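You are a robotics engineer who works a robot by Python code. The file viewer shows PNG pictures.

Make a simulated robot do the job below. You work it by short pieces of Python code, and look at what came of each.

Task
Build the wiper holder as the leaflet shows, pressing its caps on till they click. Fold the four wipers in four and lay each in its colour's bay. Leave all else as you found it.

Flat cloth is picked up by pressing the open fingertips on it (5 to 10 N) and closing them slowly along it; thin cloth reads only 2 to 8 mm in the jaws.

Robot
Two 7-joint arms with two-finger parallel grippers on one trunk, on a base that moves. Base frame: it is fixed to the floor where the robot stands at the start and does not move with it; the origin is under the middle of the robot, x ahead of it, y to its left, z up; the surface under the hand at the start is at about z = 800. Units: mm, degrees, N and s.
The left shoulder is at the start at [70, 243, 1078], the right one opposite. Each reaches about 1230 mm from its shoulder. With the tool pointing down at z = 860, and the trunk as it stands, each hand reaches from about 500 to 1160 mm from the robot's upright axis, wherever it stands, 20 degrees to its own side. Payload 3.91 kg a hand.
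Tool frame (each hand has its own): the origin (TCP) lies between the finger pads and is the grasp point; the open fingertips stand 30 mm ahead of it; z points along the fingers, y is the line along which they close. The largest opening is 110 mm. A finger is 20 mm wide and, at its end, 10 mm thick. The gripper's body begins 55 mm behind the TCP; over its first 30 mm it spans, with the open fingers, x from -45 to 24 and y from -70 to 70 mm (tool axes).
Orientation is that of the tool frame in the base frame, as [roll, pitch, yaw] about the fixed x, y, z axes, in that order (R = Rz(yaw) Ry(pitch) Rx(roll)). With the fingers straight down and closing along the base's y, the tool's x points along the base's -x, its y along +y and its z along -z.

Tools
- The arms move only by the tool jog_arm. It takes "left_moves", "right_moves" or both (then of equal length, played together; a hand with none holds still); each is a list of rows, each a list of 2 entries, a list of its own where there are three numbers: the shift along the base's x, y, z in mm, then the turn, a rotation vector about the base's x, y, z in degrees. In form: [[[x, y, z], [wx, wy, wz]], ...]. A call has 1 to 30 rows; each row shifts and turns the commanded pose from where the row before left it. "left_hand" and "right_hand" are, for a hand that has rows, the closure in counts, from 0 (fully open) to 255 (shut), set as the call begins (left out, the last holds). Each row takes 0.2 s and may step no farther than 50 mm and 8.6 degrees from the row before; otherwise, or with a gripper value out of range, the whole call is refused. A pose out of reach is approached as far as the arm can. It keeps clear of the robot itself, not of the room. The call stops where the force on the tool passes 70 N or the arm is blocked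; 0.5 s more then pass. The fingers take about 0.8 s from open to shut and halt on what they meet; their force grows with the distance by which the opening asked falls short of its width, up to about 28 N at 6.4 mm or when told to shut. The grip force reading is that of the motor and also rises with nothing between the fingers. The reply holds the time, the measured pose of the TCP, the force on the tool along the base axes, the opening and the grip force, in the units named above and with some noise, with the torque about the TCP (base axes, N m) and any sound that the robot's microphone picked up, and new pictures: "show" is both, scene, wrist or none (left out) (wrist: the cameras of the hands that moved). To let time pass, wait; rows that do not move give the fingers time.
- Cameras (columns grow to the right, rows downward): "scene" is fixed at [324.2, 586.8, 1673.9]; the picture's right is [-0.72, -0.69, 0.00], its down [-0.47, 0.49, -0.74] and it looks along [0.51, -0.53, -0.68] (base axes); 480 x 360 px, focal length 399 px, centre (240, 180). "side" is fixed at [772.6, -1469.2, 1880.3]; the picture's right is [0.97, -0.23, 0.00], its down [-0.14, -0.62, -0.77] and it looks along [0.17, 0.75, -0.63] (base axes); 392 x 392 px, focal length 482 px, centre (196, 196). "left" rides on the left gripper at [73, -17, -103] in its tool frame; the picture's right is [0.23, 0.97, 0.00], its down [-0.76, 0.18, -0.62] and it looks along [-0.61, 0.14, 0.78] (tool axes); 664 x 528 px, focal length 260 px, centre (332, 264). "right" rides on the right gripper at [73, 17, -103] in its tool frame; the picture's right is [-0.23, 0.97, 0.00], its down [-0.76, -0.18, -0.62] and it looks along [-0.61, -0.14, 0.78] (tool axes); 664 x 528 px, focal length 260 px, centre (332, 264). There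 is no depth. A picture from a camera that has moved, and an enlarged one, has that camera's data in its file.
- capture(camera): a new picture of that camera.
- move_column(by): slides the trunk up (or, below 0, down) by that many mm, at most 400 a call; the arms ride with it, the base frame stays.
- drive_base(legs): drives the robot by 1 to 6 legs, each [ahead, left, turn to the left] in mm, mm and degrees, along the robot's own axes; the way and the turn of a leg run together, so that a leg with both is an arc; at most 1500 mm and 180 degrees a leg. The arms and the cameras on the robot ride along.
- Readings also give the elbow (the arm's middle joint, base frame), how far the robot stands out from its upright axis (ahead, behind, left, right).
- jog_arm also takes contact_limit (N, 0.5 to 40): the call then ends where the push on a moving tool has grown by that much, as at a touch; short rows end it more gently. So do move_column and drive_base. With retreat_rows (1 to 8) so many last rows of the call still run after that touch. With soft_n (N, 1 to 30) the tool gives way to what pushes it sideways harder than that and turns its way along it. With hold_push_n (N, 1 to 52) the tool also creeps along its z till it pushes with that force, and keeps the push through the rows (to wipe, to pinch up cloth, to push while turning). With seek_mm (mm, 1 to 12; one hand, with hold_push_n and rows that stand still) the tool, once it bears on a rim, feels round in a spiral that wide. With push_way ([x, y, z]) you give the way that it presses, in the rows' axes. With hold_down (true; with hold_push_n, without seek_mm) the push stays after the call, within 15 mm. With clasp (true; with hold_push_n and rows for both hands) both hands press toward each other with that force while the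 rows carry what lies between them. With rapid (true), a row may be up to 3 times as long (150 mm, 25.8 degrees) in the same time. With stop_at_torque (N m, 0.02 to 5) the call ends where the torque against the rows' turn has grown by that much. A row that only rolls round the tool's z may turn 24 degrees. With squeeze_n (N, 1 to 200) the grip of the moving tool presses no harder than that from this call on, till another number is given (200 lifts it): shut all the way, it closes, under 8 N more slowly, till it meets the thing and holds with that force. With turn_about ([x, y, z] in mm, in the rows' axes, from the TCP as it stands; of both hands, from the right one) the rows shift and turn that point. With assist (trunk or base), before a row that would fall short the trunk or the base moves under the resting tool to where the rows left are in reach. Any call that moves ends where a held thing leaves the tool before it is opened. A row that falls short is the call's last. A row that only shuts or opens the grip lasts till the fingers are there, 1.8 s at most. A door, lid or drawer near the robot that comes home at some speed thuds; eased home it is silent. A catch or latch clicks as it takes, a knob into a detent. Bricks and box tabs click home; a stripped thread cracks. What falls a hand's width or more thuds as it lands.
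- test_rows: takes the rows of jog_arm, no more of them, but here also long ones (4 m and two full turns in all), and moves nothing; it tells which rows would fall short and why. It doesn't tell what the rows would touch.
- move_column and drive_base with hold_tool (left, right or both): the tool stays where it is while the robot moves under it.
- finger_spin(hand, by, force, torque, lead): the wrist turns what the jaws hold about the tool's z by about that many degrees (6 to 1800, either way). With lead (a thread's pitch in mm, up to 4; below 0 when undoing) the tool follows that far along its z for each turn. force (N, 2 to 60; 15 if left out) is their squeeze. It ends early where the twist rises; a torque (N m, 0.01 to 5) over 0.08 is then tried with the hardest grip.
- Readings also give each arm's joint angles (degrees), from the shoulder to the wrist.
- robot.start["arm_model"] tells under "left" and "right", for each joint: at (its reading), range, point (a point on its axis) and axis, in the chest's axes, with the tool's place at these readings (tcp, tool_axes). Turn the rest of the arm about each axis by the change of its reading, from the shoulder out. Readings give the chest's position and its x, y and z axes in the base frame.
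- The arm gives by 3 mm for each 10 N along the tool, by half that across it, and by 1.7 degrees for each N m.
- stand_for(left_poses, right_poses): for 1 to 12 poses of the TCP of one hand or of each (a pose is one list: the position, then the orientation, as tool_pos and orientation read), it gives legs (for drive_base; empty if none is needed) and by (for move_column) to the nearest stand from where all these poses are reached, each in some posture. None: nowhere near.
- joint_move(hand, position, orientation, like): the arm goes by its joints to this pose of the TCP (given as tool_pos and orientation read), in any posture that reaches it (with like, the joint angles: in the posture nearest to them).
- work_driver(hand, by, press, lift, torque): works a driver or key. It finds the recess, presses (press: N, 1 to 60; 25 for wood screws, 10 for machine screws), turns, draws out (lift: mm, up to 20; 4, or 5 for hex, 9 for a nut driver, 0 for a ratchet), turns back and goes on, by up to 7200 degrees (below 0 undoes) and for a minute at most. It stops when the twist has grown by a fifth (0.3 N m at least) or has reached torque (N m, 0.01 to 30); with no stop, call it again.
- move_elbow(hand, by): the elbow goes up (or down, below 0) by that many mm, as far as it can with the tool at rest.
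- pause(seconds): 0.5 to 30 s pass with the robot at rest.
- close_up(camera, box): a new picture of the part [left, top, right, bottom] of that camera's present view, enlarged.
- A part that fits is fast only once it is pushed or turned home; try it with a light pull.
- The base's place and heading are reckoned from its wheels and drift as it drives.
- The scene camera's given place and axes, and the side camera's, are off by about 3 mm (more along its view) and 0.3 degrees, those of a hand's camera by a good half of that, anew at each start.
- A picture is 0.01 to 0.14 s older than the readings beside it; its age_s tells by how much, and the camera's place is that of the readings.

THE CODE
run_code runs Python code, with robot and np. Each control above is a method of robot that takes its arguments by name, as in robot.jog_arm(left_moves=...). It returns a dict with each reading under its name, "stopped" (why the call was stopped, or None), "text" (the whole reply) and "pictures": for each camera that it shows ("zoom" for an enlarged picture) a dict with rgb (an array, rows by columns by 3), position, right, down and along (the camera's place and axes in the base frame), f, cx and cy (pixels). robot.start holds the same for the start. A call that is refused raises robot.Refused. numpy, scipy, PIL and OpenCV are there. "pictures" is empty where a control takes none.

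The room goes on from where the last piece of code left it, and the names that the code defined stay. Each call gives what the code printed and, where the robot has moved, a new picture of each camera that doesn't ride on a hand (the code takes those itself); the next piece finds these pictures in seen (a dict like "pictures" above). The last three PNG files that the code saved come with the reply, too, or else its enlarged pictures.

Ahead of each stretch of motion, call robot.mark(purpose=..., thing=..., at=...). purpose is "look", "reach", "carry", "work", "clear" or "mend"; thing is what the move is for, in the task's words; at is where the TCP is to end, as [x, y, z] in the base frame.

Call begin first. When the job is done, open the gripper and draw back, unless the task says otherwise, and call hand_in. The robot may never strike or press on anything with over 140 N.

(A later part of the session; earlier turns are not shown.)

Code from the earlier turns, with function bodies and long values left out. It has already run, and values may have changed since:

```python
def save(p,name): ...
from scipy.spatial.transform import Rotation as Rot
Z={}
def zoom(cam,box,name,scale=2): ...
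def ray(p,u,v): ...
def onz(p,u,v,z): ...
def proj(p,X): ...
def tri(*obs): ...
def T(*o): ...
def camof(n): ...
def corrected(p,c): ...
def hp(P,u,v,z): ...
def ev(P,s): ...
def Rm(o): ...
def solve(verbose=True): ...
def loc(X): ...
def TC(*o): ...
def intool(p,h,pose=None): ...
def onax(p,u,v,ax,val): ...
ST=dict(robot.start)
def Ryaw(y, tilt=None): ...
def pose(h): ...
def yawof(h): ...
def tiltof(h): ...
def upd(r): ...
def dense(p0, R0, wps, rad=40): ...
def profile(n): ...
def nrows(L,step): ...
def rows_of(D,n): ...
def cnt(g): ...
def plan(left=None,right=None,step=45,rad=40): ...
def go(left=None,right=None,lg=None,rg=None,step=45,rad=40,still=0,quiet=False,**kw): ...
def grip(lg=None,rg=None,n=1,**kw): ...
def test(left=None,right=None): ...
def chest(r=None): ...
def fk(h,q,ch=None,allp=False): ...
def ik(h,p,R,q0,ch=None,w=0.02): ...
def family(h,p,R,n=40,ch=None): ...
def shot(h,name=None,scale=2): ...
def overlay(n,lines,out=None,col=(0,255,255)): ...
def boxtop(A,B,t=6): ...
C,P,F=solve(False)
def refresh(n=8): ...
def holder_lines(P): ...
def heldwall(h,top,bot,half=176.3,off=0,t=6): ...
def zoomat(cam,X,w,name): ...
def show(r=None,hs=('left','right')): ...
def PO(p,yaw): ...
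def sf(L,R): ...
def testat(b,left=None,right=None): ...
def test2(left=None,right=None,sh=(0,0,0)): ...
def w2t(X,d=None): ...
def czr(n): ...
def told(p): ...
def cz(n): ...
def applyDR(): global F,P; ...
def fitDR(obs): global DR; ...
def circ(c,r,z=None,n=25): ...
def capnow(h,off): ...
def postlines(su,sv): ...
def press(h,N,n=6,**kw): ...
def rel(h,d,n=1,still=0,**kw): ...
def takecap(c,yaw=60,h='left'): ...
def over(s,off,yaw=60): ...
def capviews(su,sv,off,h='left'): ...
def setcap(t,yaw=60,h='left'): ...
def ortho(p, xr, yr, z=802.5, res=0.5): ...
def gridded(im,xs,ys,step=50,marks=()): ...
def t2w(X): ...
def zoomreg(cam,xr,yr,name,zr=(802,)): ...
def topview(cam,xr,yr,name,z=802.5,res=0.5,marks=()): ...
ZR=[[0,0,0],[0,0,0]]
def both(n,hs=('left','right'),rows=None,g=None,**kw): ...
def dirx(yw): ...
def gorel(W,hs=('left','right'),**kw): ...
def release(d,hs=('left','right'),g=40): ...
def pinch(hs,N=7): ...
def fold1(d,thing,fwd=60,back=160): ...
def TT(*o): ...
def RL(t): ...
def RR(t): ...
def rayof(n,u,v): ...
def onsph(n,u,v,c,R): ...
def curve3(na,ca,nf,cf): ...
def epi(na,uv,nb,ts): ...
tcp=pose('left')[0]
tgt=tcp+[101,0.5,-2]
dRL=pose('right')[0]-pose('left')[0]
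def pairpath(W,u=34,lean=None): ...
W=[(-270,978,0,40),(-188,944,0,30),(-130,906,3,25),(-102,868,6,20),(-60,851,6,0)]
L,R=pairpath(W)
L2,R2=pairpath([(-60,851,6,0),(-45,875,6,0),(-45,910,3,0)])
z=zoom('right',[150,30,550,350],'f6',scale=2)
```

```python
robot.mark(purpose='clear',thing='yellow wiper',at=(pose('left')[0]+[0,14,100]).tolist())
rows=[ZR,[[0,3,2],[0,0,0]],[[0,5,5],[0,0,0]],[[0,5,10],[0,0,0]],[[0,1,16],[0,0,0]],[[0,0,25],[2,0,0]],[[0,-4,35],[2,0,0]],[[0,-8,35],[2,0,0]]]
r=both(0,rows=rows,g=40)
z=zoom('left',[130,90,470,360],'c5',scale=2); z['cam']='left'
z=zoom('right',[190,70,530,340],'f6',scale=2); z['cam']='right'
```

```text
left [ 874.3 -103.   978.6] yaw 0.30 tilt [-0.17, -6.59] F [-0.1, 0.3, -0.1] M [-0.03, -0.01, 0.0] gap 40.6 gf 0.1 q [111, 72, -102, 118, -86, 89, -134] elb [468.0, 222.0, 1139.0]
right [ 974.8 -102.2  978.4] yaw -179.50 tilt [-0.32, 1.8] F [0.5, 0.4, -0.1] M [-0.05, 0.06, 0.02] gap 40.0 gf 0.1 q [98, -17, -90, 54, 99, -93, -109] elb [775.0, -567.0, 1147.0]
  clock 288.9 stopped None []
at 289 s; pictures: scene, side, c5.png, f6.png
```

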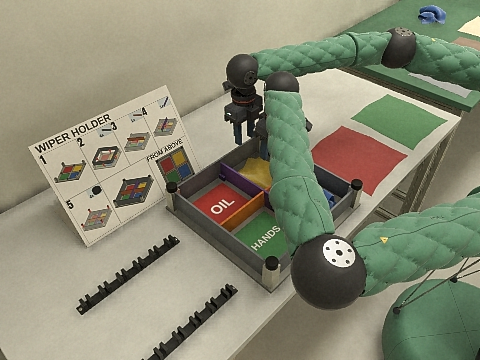

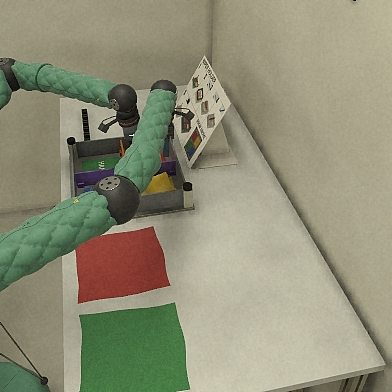

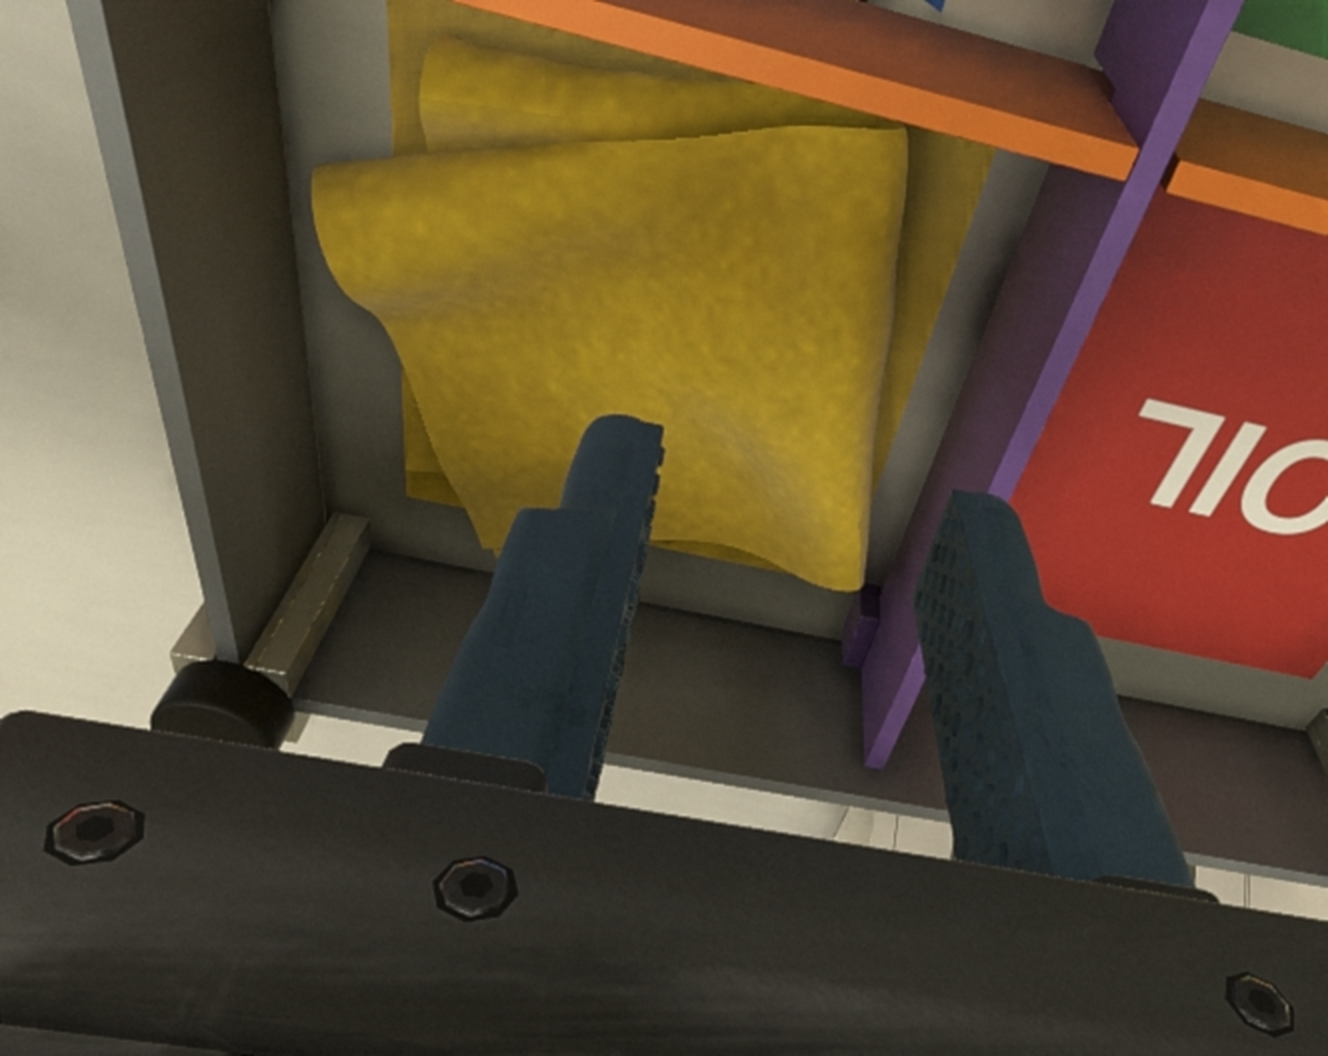

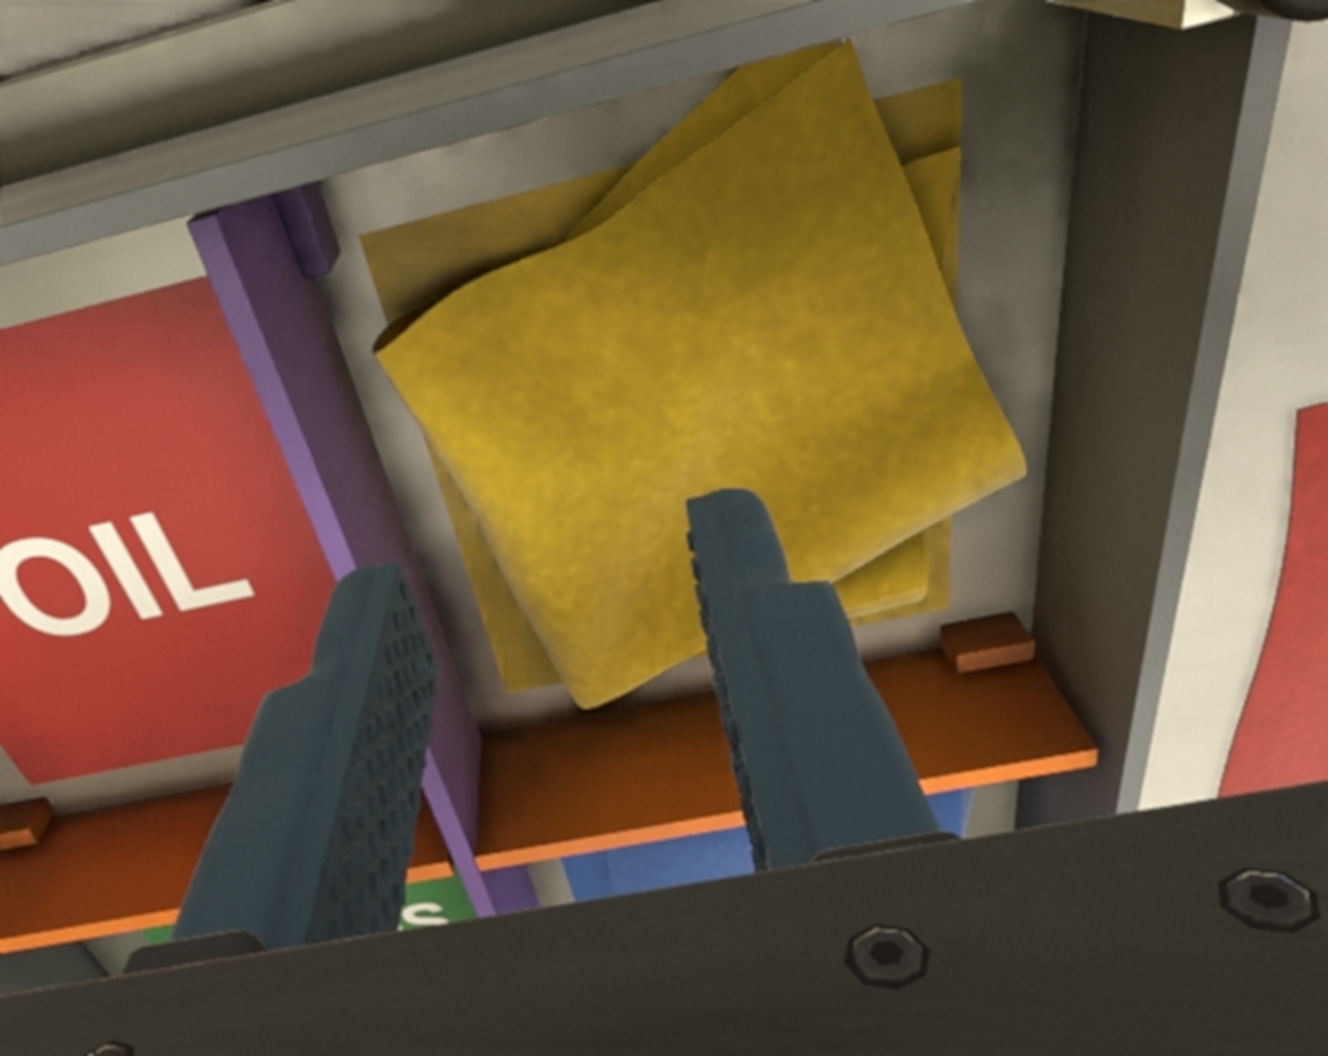

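```python
def HL(*o):
    X,e=TC(*o); t=np.radians(P['yaw']); d=X[:2]-[P['cx'],P['cy']]
    return np.round([d[0]*np.cos(t)+d[1]*np.sin(t),-d[0]*np.sin(t)+d[1]*np.cos(t),X[2]]),e
for nm,f,c in(('top corner',(850,40),(482,547)),('bottom corner',(960,147),(407,472)),('top tube',(1025,465),(313,175)),('bottom tube',(925,597),(428,45)),('apex',(585,708),(905,130)),('crest end',(377,350),(862,588))):
    print(nm,HL(('f6',*f),('c5',*c)))
zoomreg('scene',(830,1040),(-240,-40),'e',zr=(810,900))
zoomreg('side',(830,1040),(-240,-40),'d',zr=(810,900))
```

```text
top corner (array([ 171., -135.,  812.]), [0.5, 0.5])
bottom corner (array([ 145., -157.,  815.]), [1.0, 1.0])
top tube (array([  63., -177.,  815.]), [1.0, 1.0])
bottom tube (array([  27., -149.,  817.]), [1.6, 1.6])
apex (array([ 16., -42., 826.]), [1.3, 1.3])
crest end (array([138., -17., 834.]), [1.4, 1.4])
at 289 s; pictures: e.png, d.png
```

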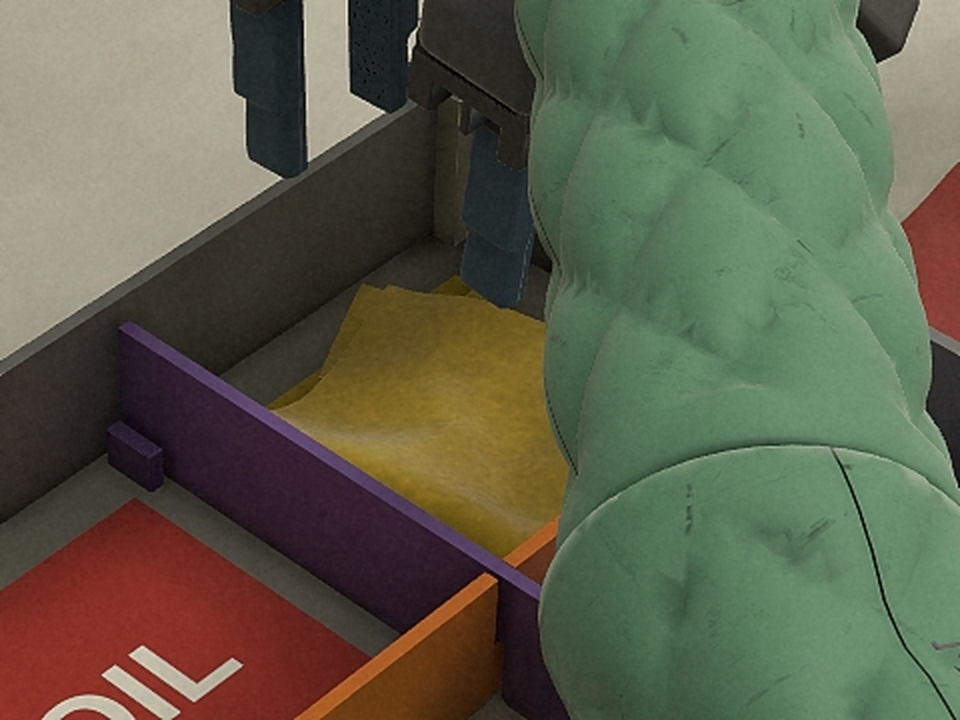

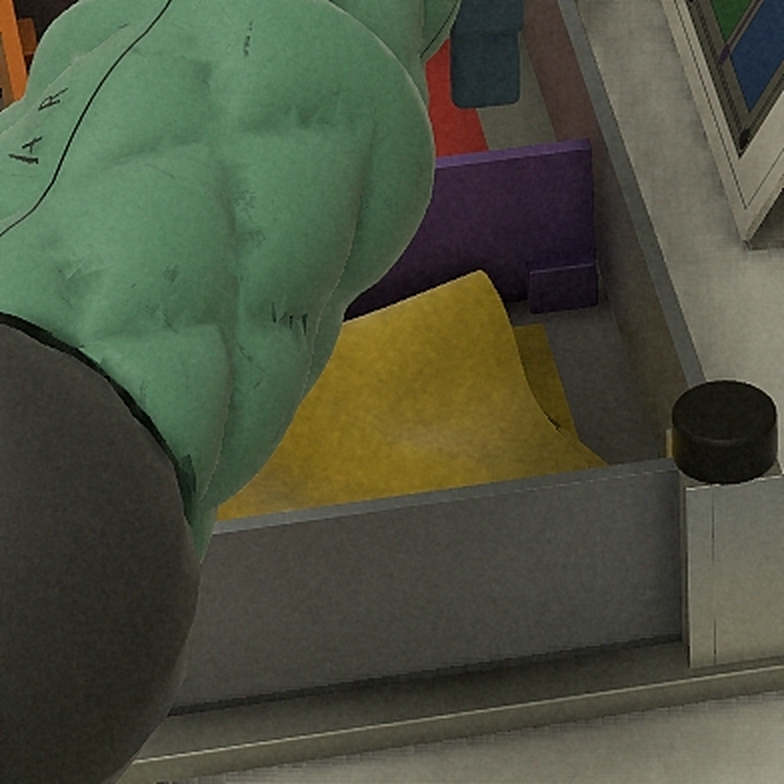

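```python
Z['yl0']=Z['c5']; Z['yr0']=Z['f6']
pa=hp(P,50,-160,915); Ra=Ryaw(104,[-8,0,0])
print(Ra.as_matrix()[:,2])
Lw=[(hp(P,30,-75,975),Ryaw(15,[0,-5,0]),20),(pa,Ra)]
Rw=[(np.array([995,-260,985.]),Ryaw(175),100),(np.array([860,-680,950.]),Ryaw(115),100),(np.array([769.9,-839.5,900.]),Ryaw(87))]
test2([x[:2] for x in Lw],[x[:2] for x in Rw])
robot.mark(purpose='mend',thing='yellow wiper',at=pa.tolist())
r=go(left=Lw,right=Rw,lg=44,rg=40,step=45,still=1)
z=zoom('left',[170,90,510,360],'yl1',scale=2); z['cam']='left'
zoomreg('side',(830,1040),(-240,-40),'d',zr=(810,900))
zoomreg('scene',(830,1040),(-240,-40),'e',zr=(810,900))
```

```text
[ 0.  -0.1 -1. ]
Traceback (most recent call last):
  File "code112", line 6, in <module>
    test2([x[:2] for x in Lw],[x[:2] for x in Rw])
    ~~~~~^^^^^^^^^^^^^^^^^^^^^^^^^^^^^^^^^^^^^^^^^
  File "code33", line 11, in test2
    print(robot.test_rows(**a)['text'])
          ~~~~~~~~~~~~~~~^^^^^
Refused: give rows for one hand, or as many for the one as for the other
at 289 s; pictures: none, as the robot has not moved
```

```python
test2([x[:2] for x in Lw],None); test2(None,[x[:2] for x in Rw])
robot.mark(purpose='mend',thing='yellow wiper',at=pa.tolist())
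r=go(left=Lw,right=Rw,lg=44,rg=40,step=45,still=1)
z=zoom('left',[170,90,510,360],'yl1',scale=2); z['cam']='left'
zoomreg('side',(830,1040),(-240,-40),'d',zr=(810,900))
zoomreg('scene',(830,1040),(-240,-40),'e',zr=(810,900))
```

```text
left hand would fall short: row 2 (row 2: the arm would meet the other arm; short by 56.0 mm and 48.0 degrees; the last pose is in reach with the trunk moved by 50.0 mm; with assist the robot looks for a place from which the rows are in reach)
every row is in reach
left [ 890.8 -205.7  915. ] yaw 104.20 tilt [-7.81, 0.4] F [0.1, 0.5, 0.5] M [-0.03, 0.01, -0.01] gap 43.5 gf 0.1 q [106, 63, -106, 116, -79, 80, -25] elb [544.0, 186.0, 1142.0]
right [ 770.3 -840.2  899.6] yaw 86.90 tilt [-0.21, -0.09] F [0.5, 0.3, 0.2] M [-0.04, 0.07, 0.0] gap 40.0 gf 0.1 q [98, 70, -97, 132, 92, -89, -25] elb [492.0, -1261.0, 1102.0]
  clock 294.4 stopped None []
at 294 s; pictures: scene, side, yl1.png, d.png, e.png
```

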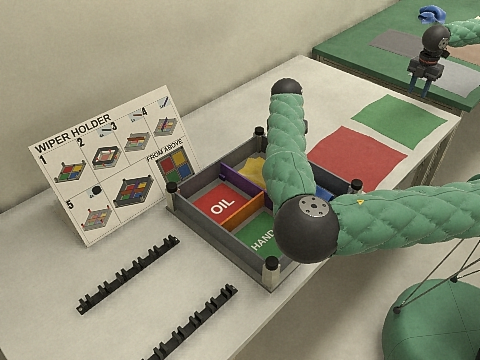

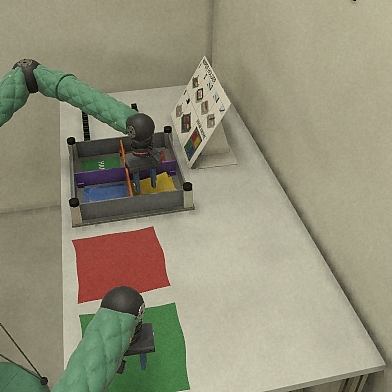

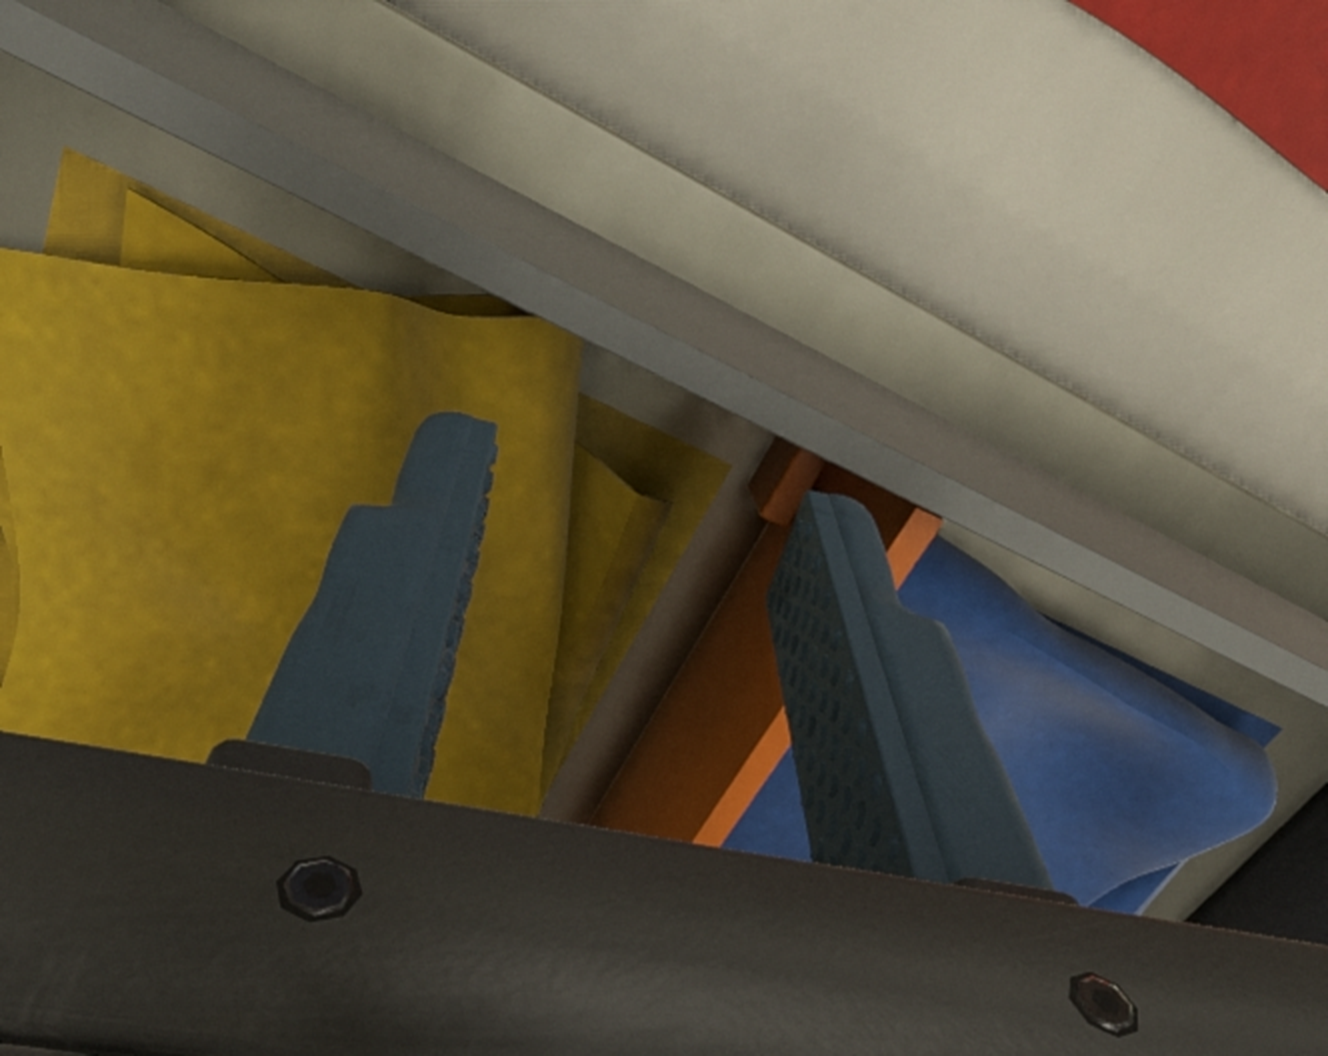

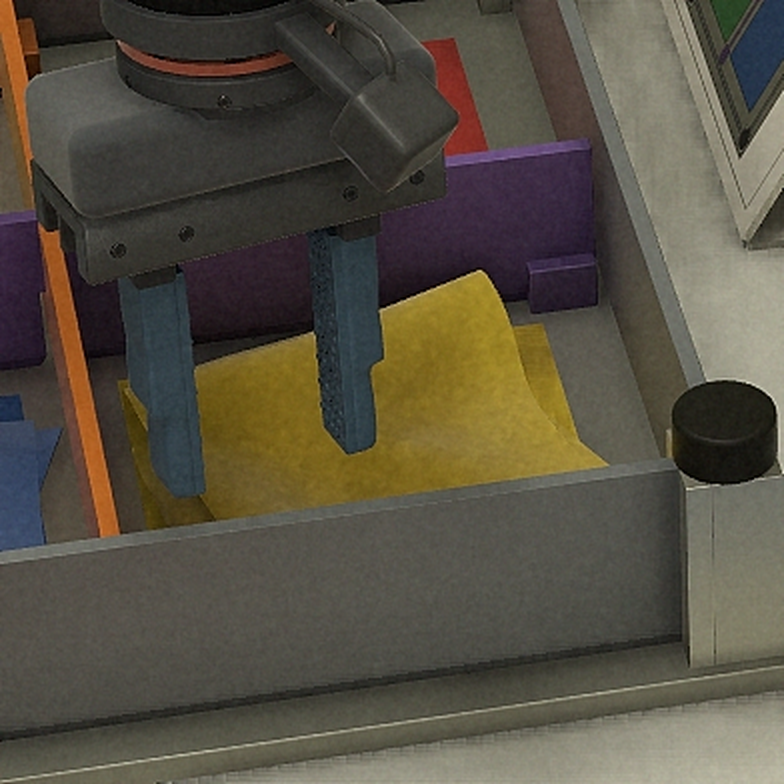

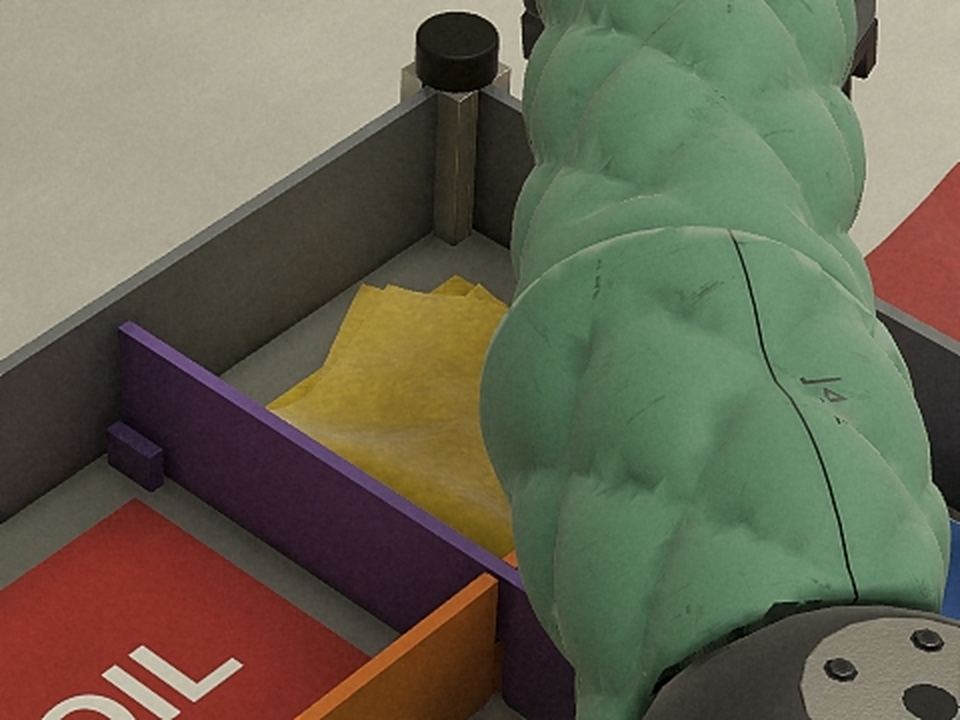

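```python
def curveH(na,ca,nf,cf):
    ca=np.array(ca,float); cf=np.array(cf,float)
    t=np.linspace(0,len(cf)-1,300); cfd=np.c_[np.interp(t,range(len(cf)),cf[:,0]),np.interp(t,range(len(cf)),cf[:,1])]
    for a in ca:
        print(a,*min((HL((na,*a),(nf,*f)) for f in cfd),key=lambda x:max(x[1])))
E0=[(482,547),(440,450),(405,365),(385,322),(350,297),(328,265),(315,220),(312,185),(320,167)]
curveH('yl1',[(100,265),(280,282),(390,295),(420,303),(450,314),(490,317),(535,317)],'yl0',E0)
print('with right')
curveH('yl1',[(100,265),(280,282),(390,295),(420,303),(450,314),(490,317),(535,317)],'yr0',[(850,40),(905,170),(958,320),(995,400),(1020,445),(1026,470)])
print('bottom tube end',HL(('yl1',668,502),('yl0',428,45)),HL(('yl1',643,496),('yl0',420,100)))
print('bottom corner',HL(('yl1',128,188),('yr0',960,147)))
for z in (815,820,825,830):
    for uv in((580,345),(568,550),(545,790)):
        X=onz(cz('yl1'),*uv,z); print(z,(np.array(X[:2])-[P['cx'],P['cy']]).round(),end=' ')
    print()
```

```text
[100. 265.] [ 146. -142.  815.] [0.0, 0.0]
[280. 282.] [ 115. -153.  815.] [0.1, 0.1]
[390. 295.] [  95. -161.  817.] [0.0, 0.0]
[420. 303.] [  89. -163.  823.] [0.0, 0.0]
[450. 314.] [  84. -165.  828.] [0.0, 0.0]
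[490. 317.] [  77. -168.  830.] [0.0, 0.0]
[535. 317.] [  69. -171.  827.] [0.0, 0.0]
with right
[100. 265.] [ 144. -144.  822.] [0.1, 0.1]
[280. 282.] [ 114. -155.  820.] [0.1, 0.1]
[390. 295.] [  95. -162.  823.] [0.0, 0.0]
[420. 303.] [  89. -164.  826.] [0.0, 0.0]
[450. 314.] [  84. -166.  833.] [0.0, 0.0]
[490. 317.] [  77. -169.  834.] [0.0, 0.0]
[535. 317.] [  70. -172.  830.] [0.0, 0.0]
bottom tube end (array([  27., -147.,  818.]), [0.2, 0.2]) (array([  35., -147.,  826.]), [0.8, 0.8])
bottom corner (array([ 145., -158.,  815.]), [0.6, 0.6])
815 [  59. -168.] 815 [  42. -126.] 815 [ 18. -61.] 
820 [  59. -169.] 820 [  43. -128.] 820 [ 20. -65.] 
825 [  60. -170.] 825 [  44. -130.] 825 [ 22. -69.] 
830 [  61. -171.] 830 [  45. -132.] 830 [ 23. -72.]
at 294 s; pictures: none, as the robot has not moved
```

```python
Rg=Ryaw(109,[-7,-2,0]); tip=hp(P,69,-150,819.5); pg=tip-Rg.apply([0,0,30])
print(pg,Rg.as_matrix()[:,2])
robot.mark(purpose='mend',thing='yellow wiper',at=pg.tolist())
r=go(left=[(pg+[0,0,25],Rg,15),(pg,Rg)],step=15,still=1)
z=zoom('left',[200,110,480,330],'yl2',scale=2); z['cam']='left'
```

```text
[ 909.3 -191.6  849.3] [ 0.  -0.1 -1. ]
left [ 909.5 -191.2  849.4] yaw 109.00 tilt [-7.01, -2.31] F [0.3, 0.5, 0.3] M [-0.02, 0.05, -0.01] gap 43.5 gf 0.0 q [101, 63, -107, 114, -86, 74, -22] elb [548.0, 186.0, 1117.0]
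  clock 296.1 stopped None []
at 296 s; pictures: scene, side, yl2.png
```

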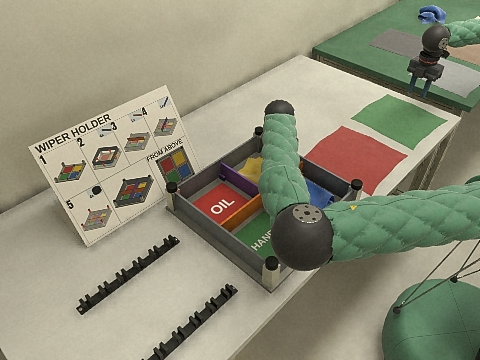

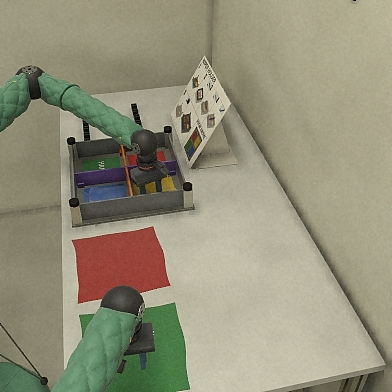

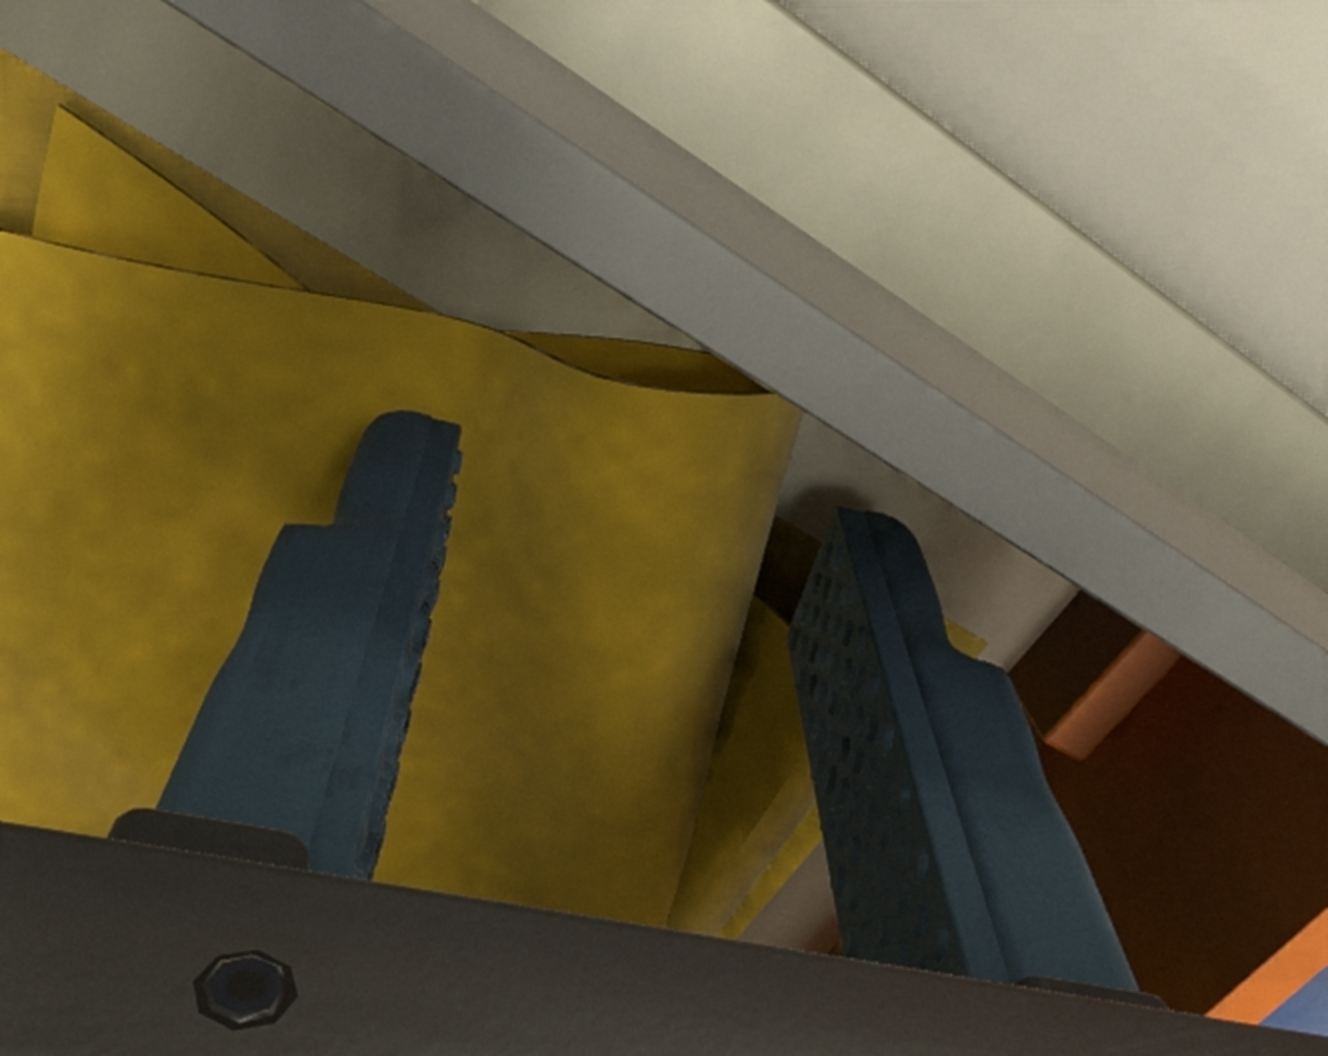

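```python
r=upd(robot.jog_arm(left_moves=[[[1.5,0.5,-2.5],[0,0,0]]],left_hand=cnt(44))); r=grip(lg=0,n=2)
z=zoom('left',[170,90,510,360],'yl2',scale=2); z['cam']='left'
```

```text
left [ 911.8 -191.1  847.2] yaw 109.00 tilt [-7.01, -1.99] F [0.1, 0.5, 0.6] M [-0.02, 0.03, 0.0] gap 12.3 gf 16.8 q [102, 63, -108, 114, -85, 74, -22] elb [550.0, 185.0, 1120.0]
  clock 298.6 stopped None ['left_mean force: [0.27, 0.39, 0.37]', 'right_mean force: [0.53, 0.47, -0.06]']
at 299 s; pictures: scene, side, yl2.png
```

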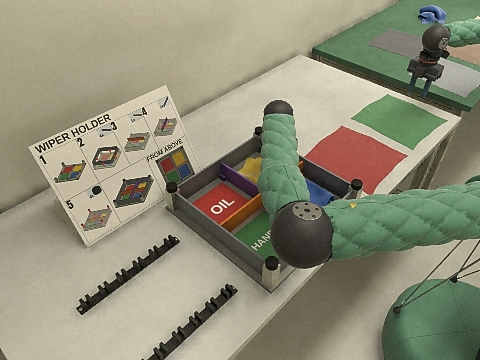

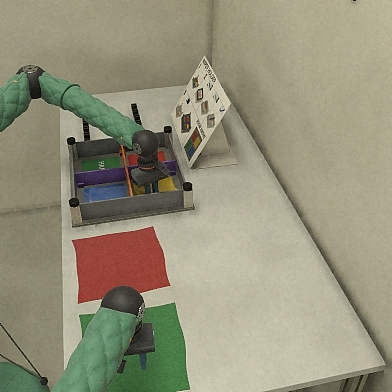

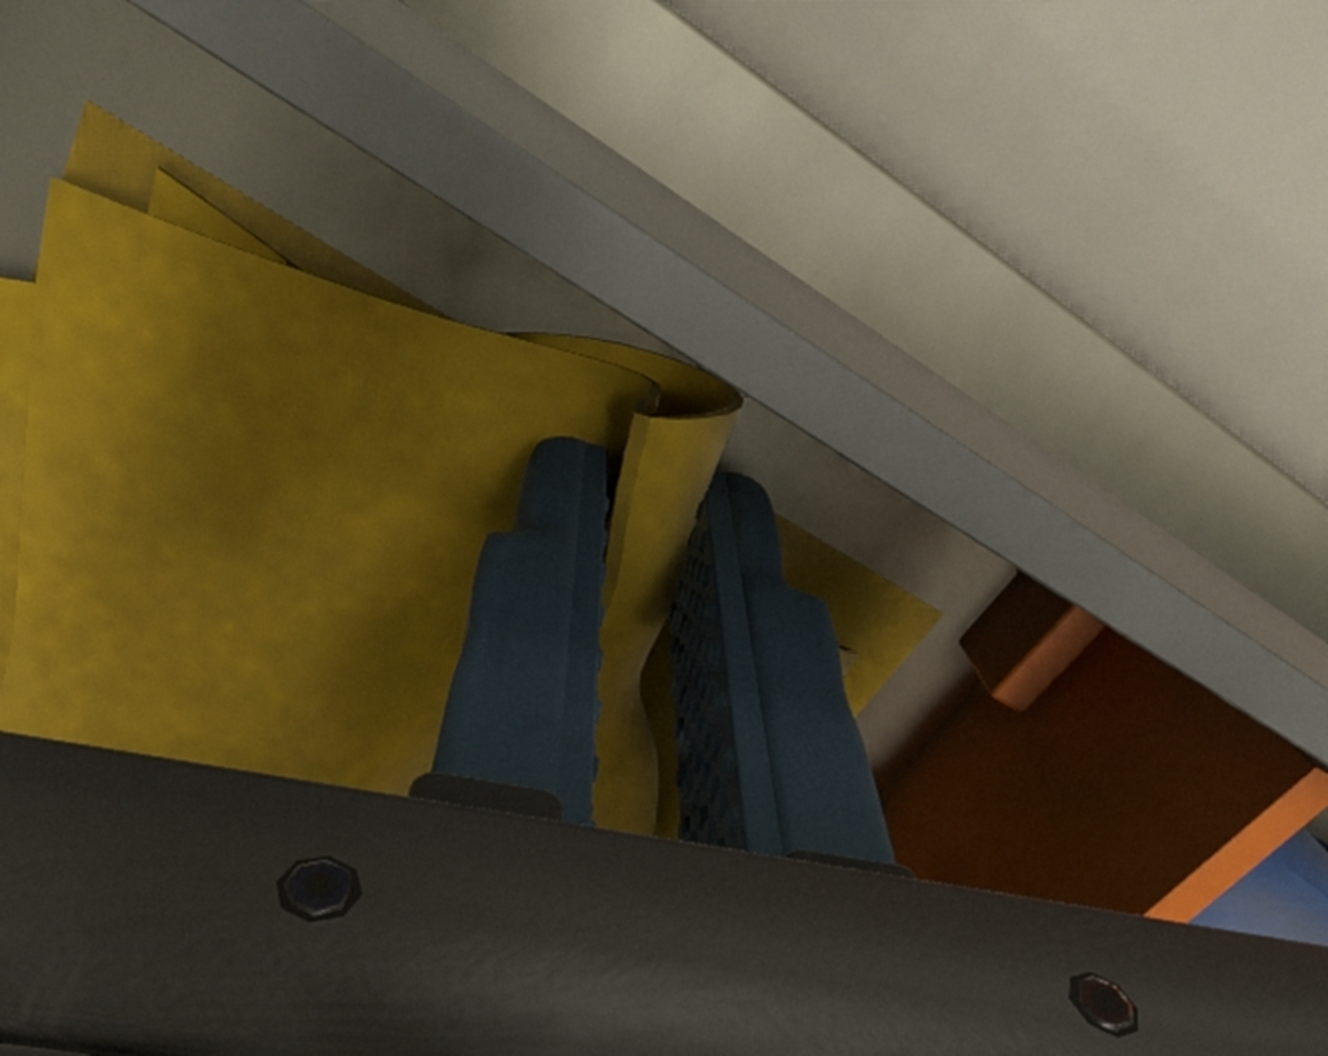

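```python
Rh=Ryaw(93,[-7,-4,0]); tip=hp(P,46,-144,826); ph=tip-Rh.apply([0,0,30])
robot.mark(purpose='mend',thing='yellow wiper',at=ph.tolist())
p0=pose('left')[0]
r=go(left=[(p0+[-6,1,9],Ryaw(105,[-7,-2,0]),5),(ph,Rh)],step=8,still=1)
z=zoom('left',[130,70,510,372],'yl3',scale=2); z['cam']='left'
zoomreg('side',(830,1040),(-240,-40),'d',zr=(810,900))
zoomreg('scene',(830,1040),(-240,-40),'e',zr=(810,900))
```

```text
left [ 884.9 -185.1  855.8] yaw 92.80 tilt [-6.88, -3.94] F [0.2, 0.2, 0.5] M [0.03, 0.03, -0.01] gap 12.5 gf 17.8 q [102, 66, -107, 118, -88, 74, -36] elb [524.0, 199.0, 1116.0]
  clock 301.7 stopped None []
at 302 s; pictures: scene, side, yl3.png, d.png, e.png
```

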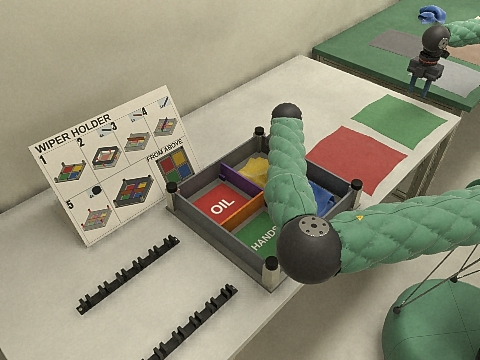

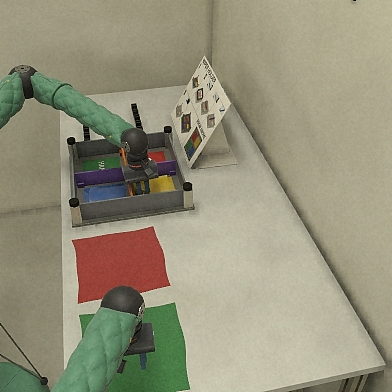

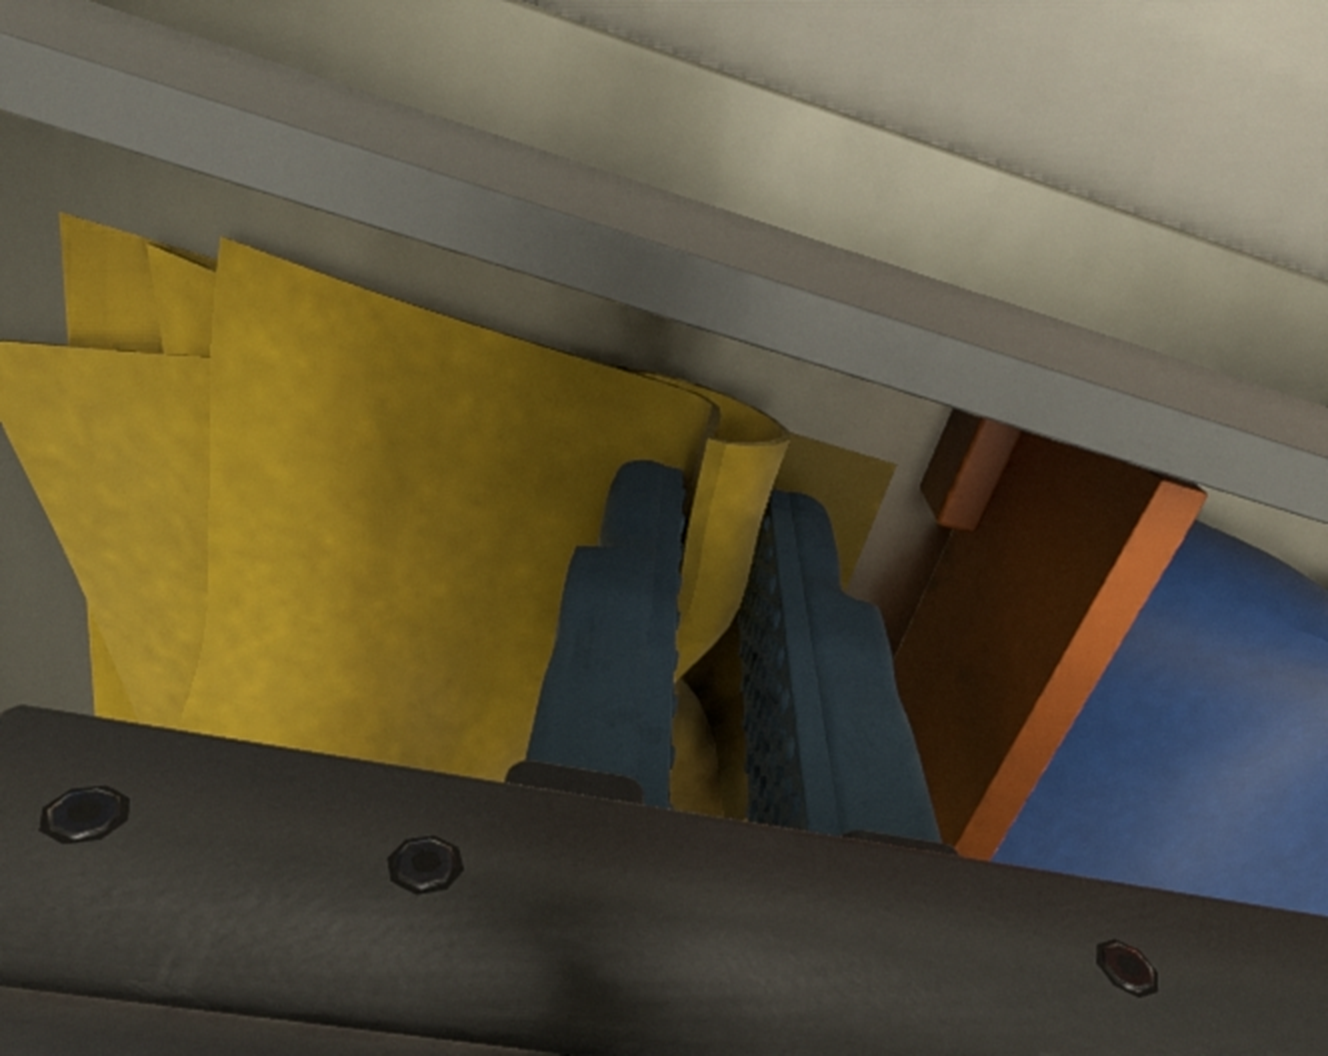

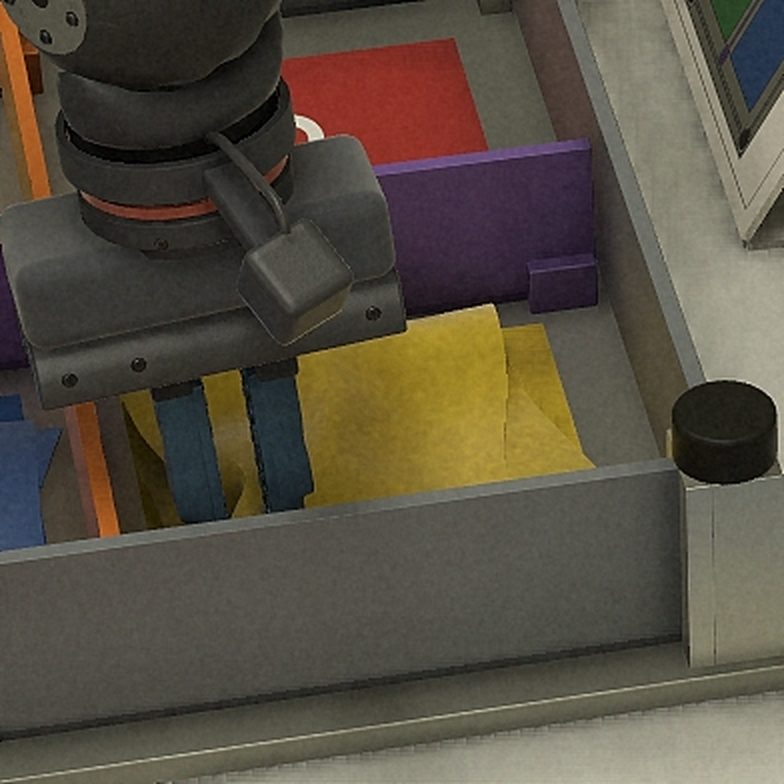

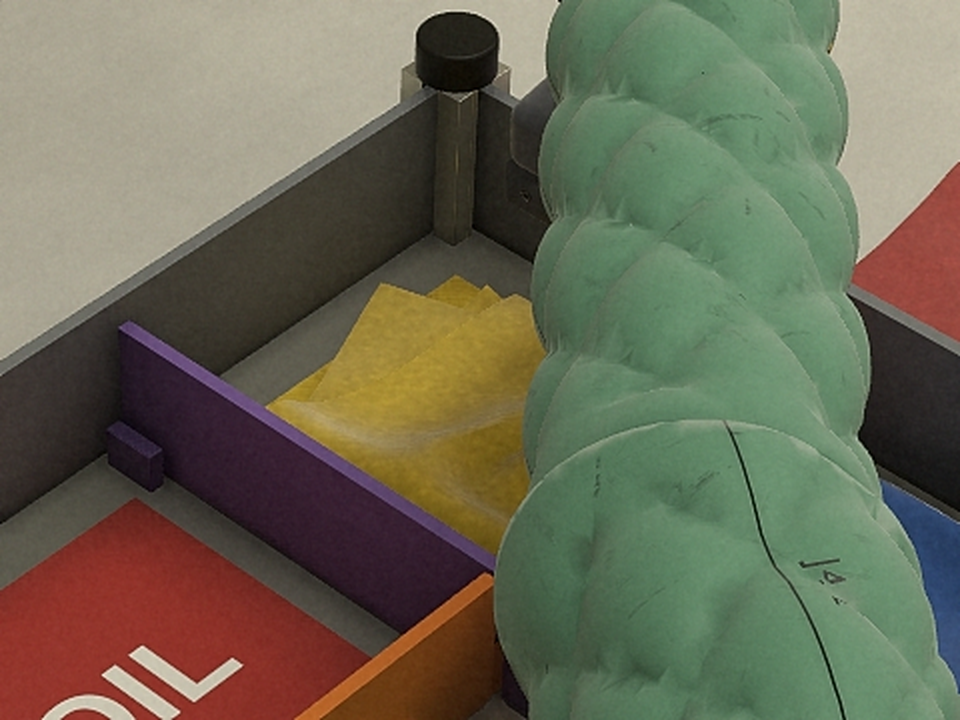

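```python
def HZ(n,u,v,z):
    X=onz(cz(n),u,v,z); t=np.radians(P['yaw']); d=np.array(X[:2])-[P['cx'],P['cy']]
    return np.round([d[0]*np.cos(t)+d[1]*np.sin(t),-d[0]*np.sin(t)+d[1]*np.cos(t)])
print('L1',HL(('yl3',221,238),('e',515,294)),'L3/4',HL(('yl3',148,243),('e',486,286)))
print('L2',HZ('e',381,283,813), 'label corner',HZ('e',456,275,811),HZ('yl3',61,213,811))
shot('left','yl3f')
z=zoom('left',[60,90,340,312],'yl3b',scale=2); z['cam']='left'
z=zoom('left',[280,160,440,290],'yl3c',scale=2); z['cam']='left'
```

```text
L1 (array([ 131., -162.,  813.]), [0.3, 0.3]) L3/4 (array([ 142., -158.,  813.]), [0.3, 0.3])
L2 [ 173. -132.] label corner [ 157. -157.] [ 157. -158.]
at 302 s; pictures: yl3f.png, yl3b.png, yl3c.png
```

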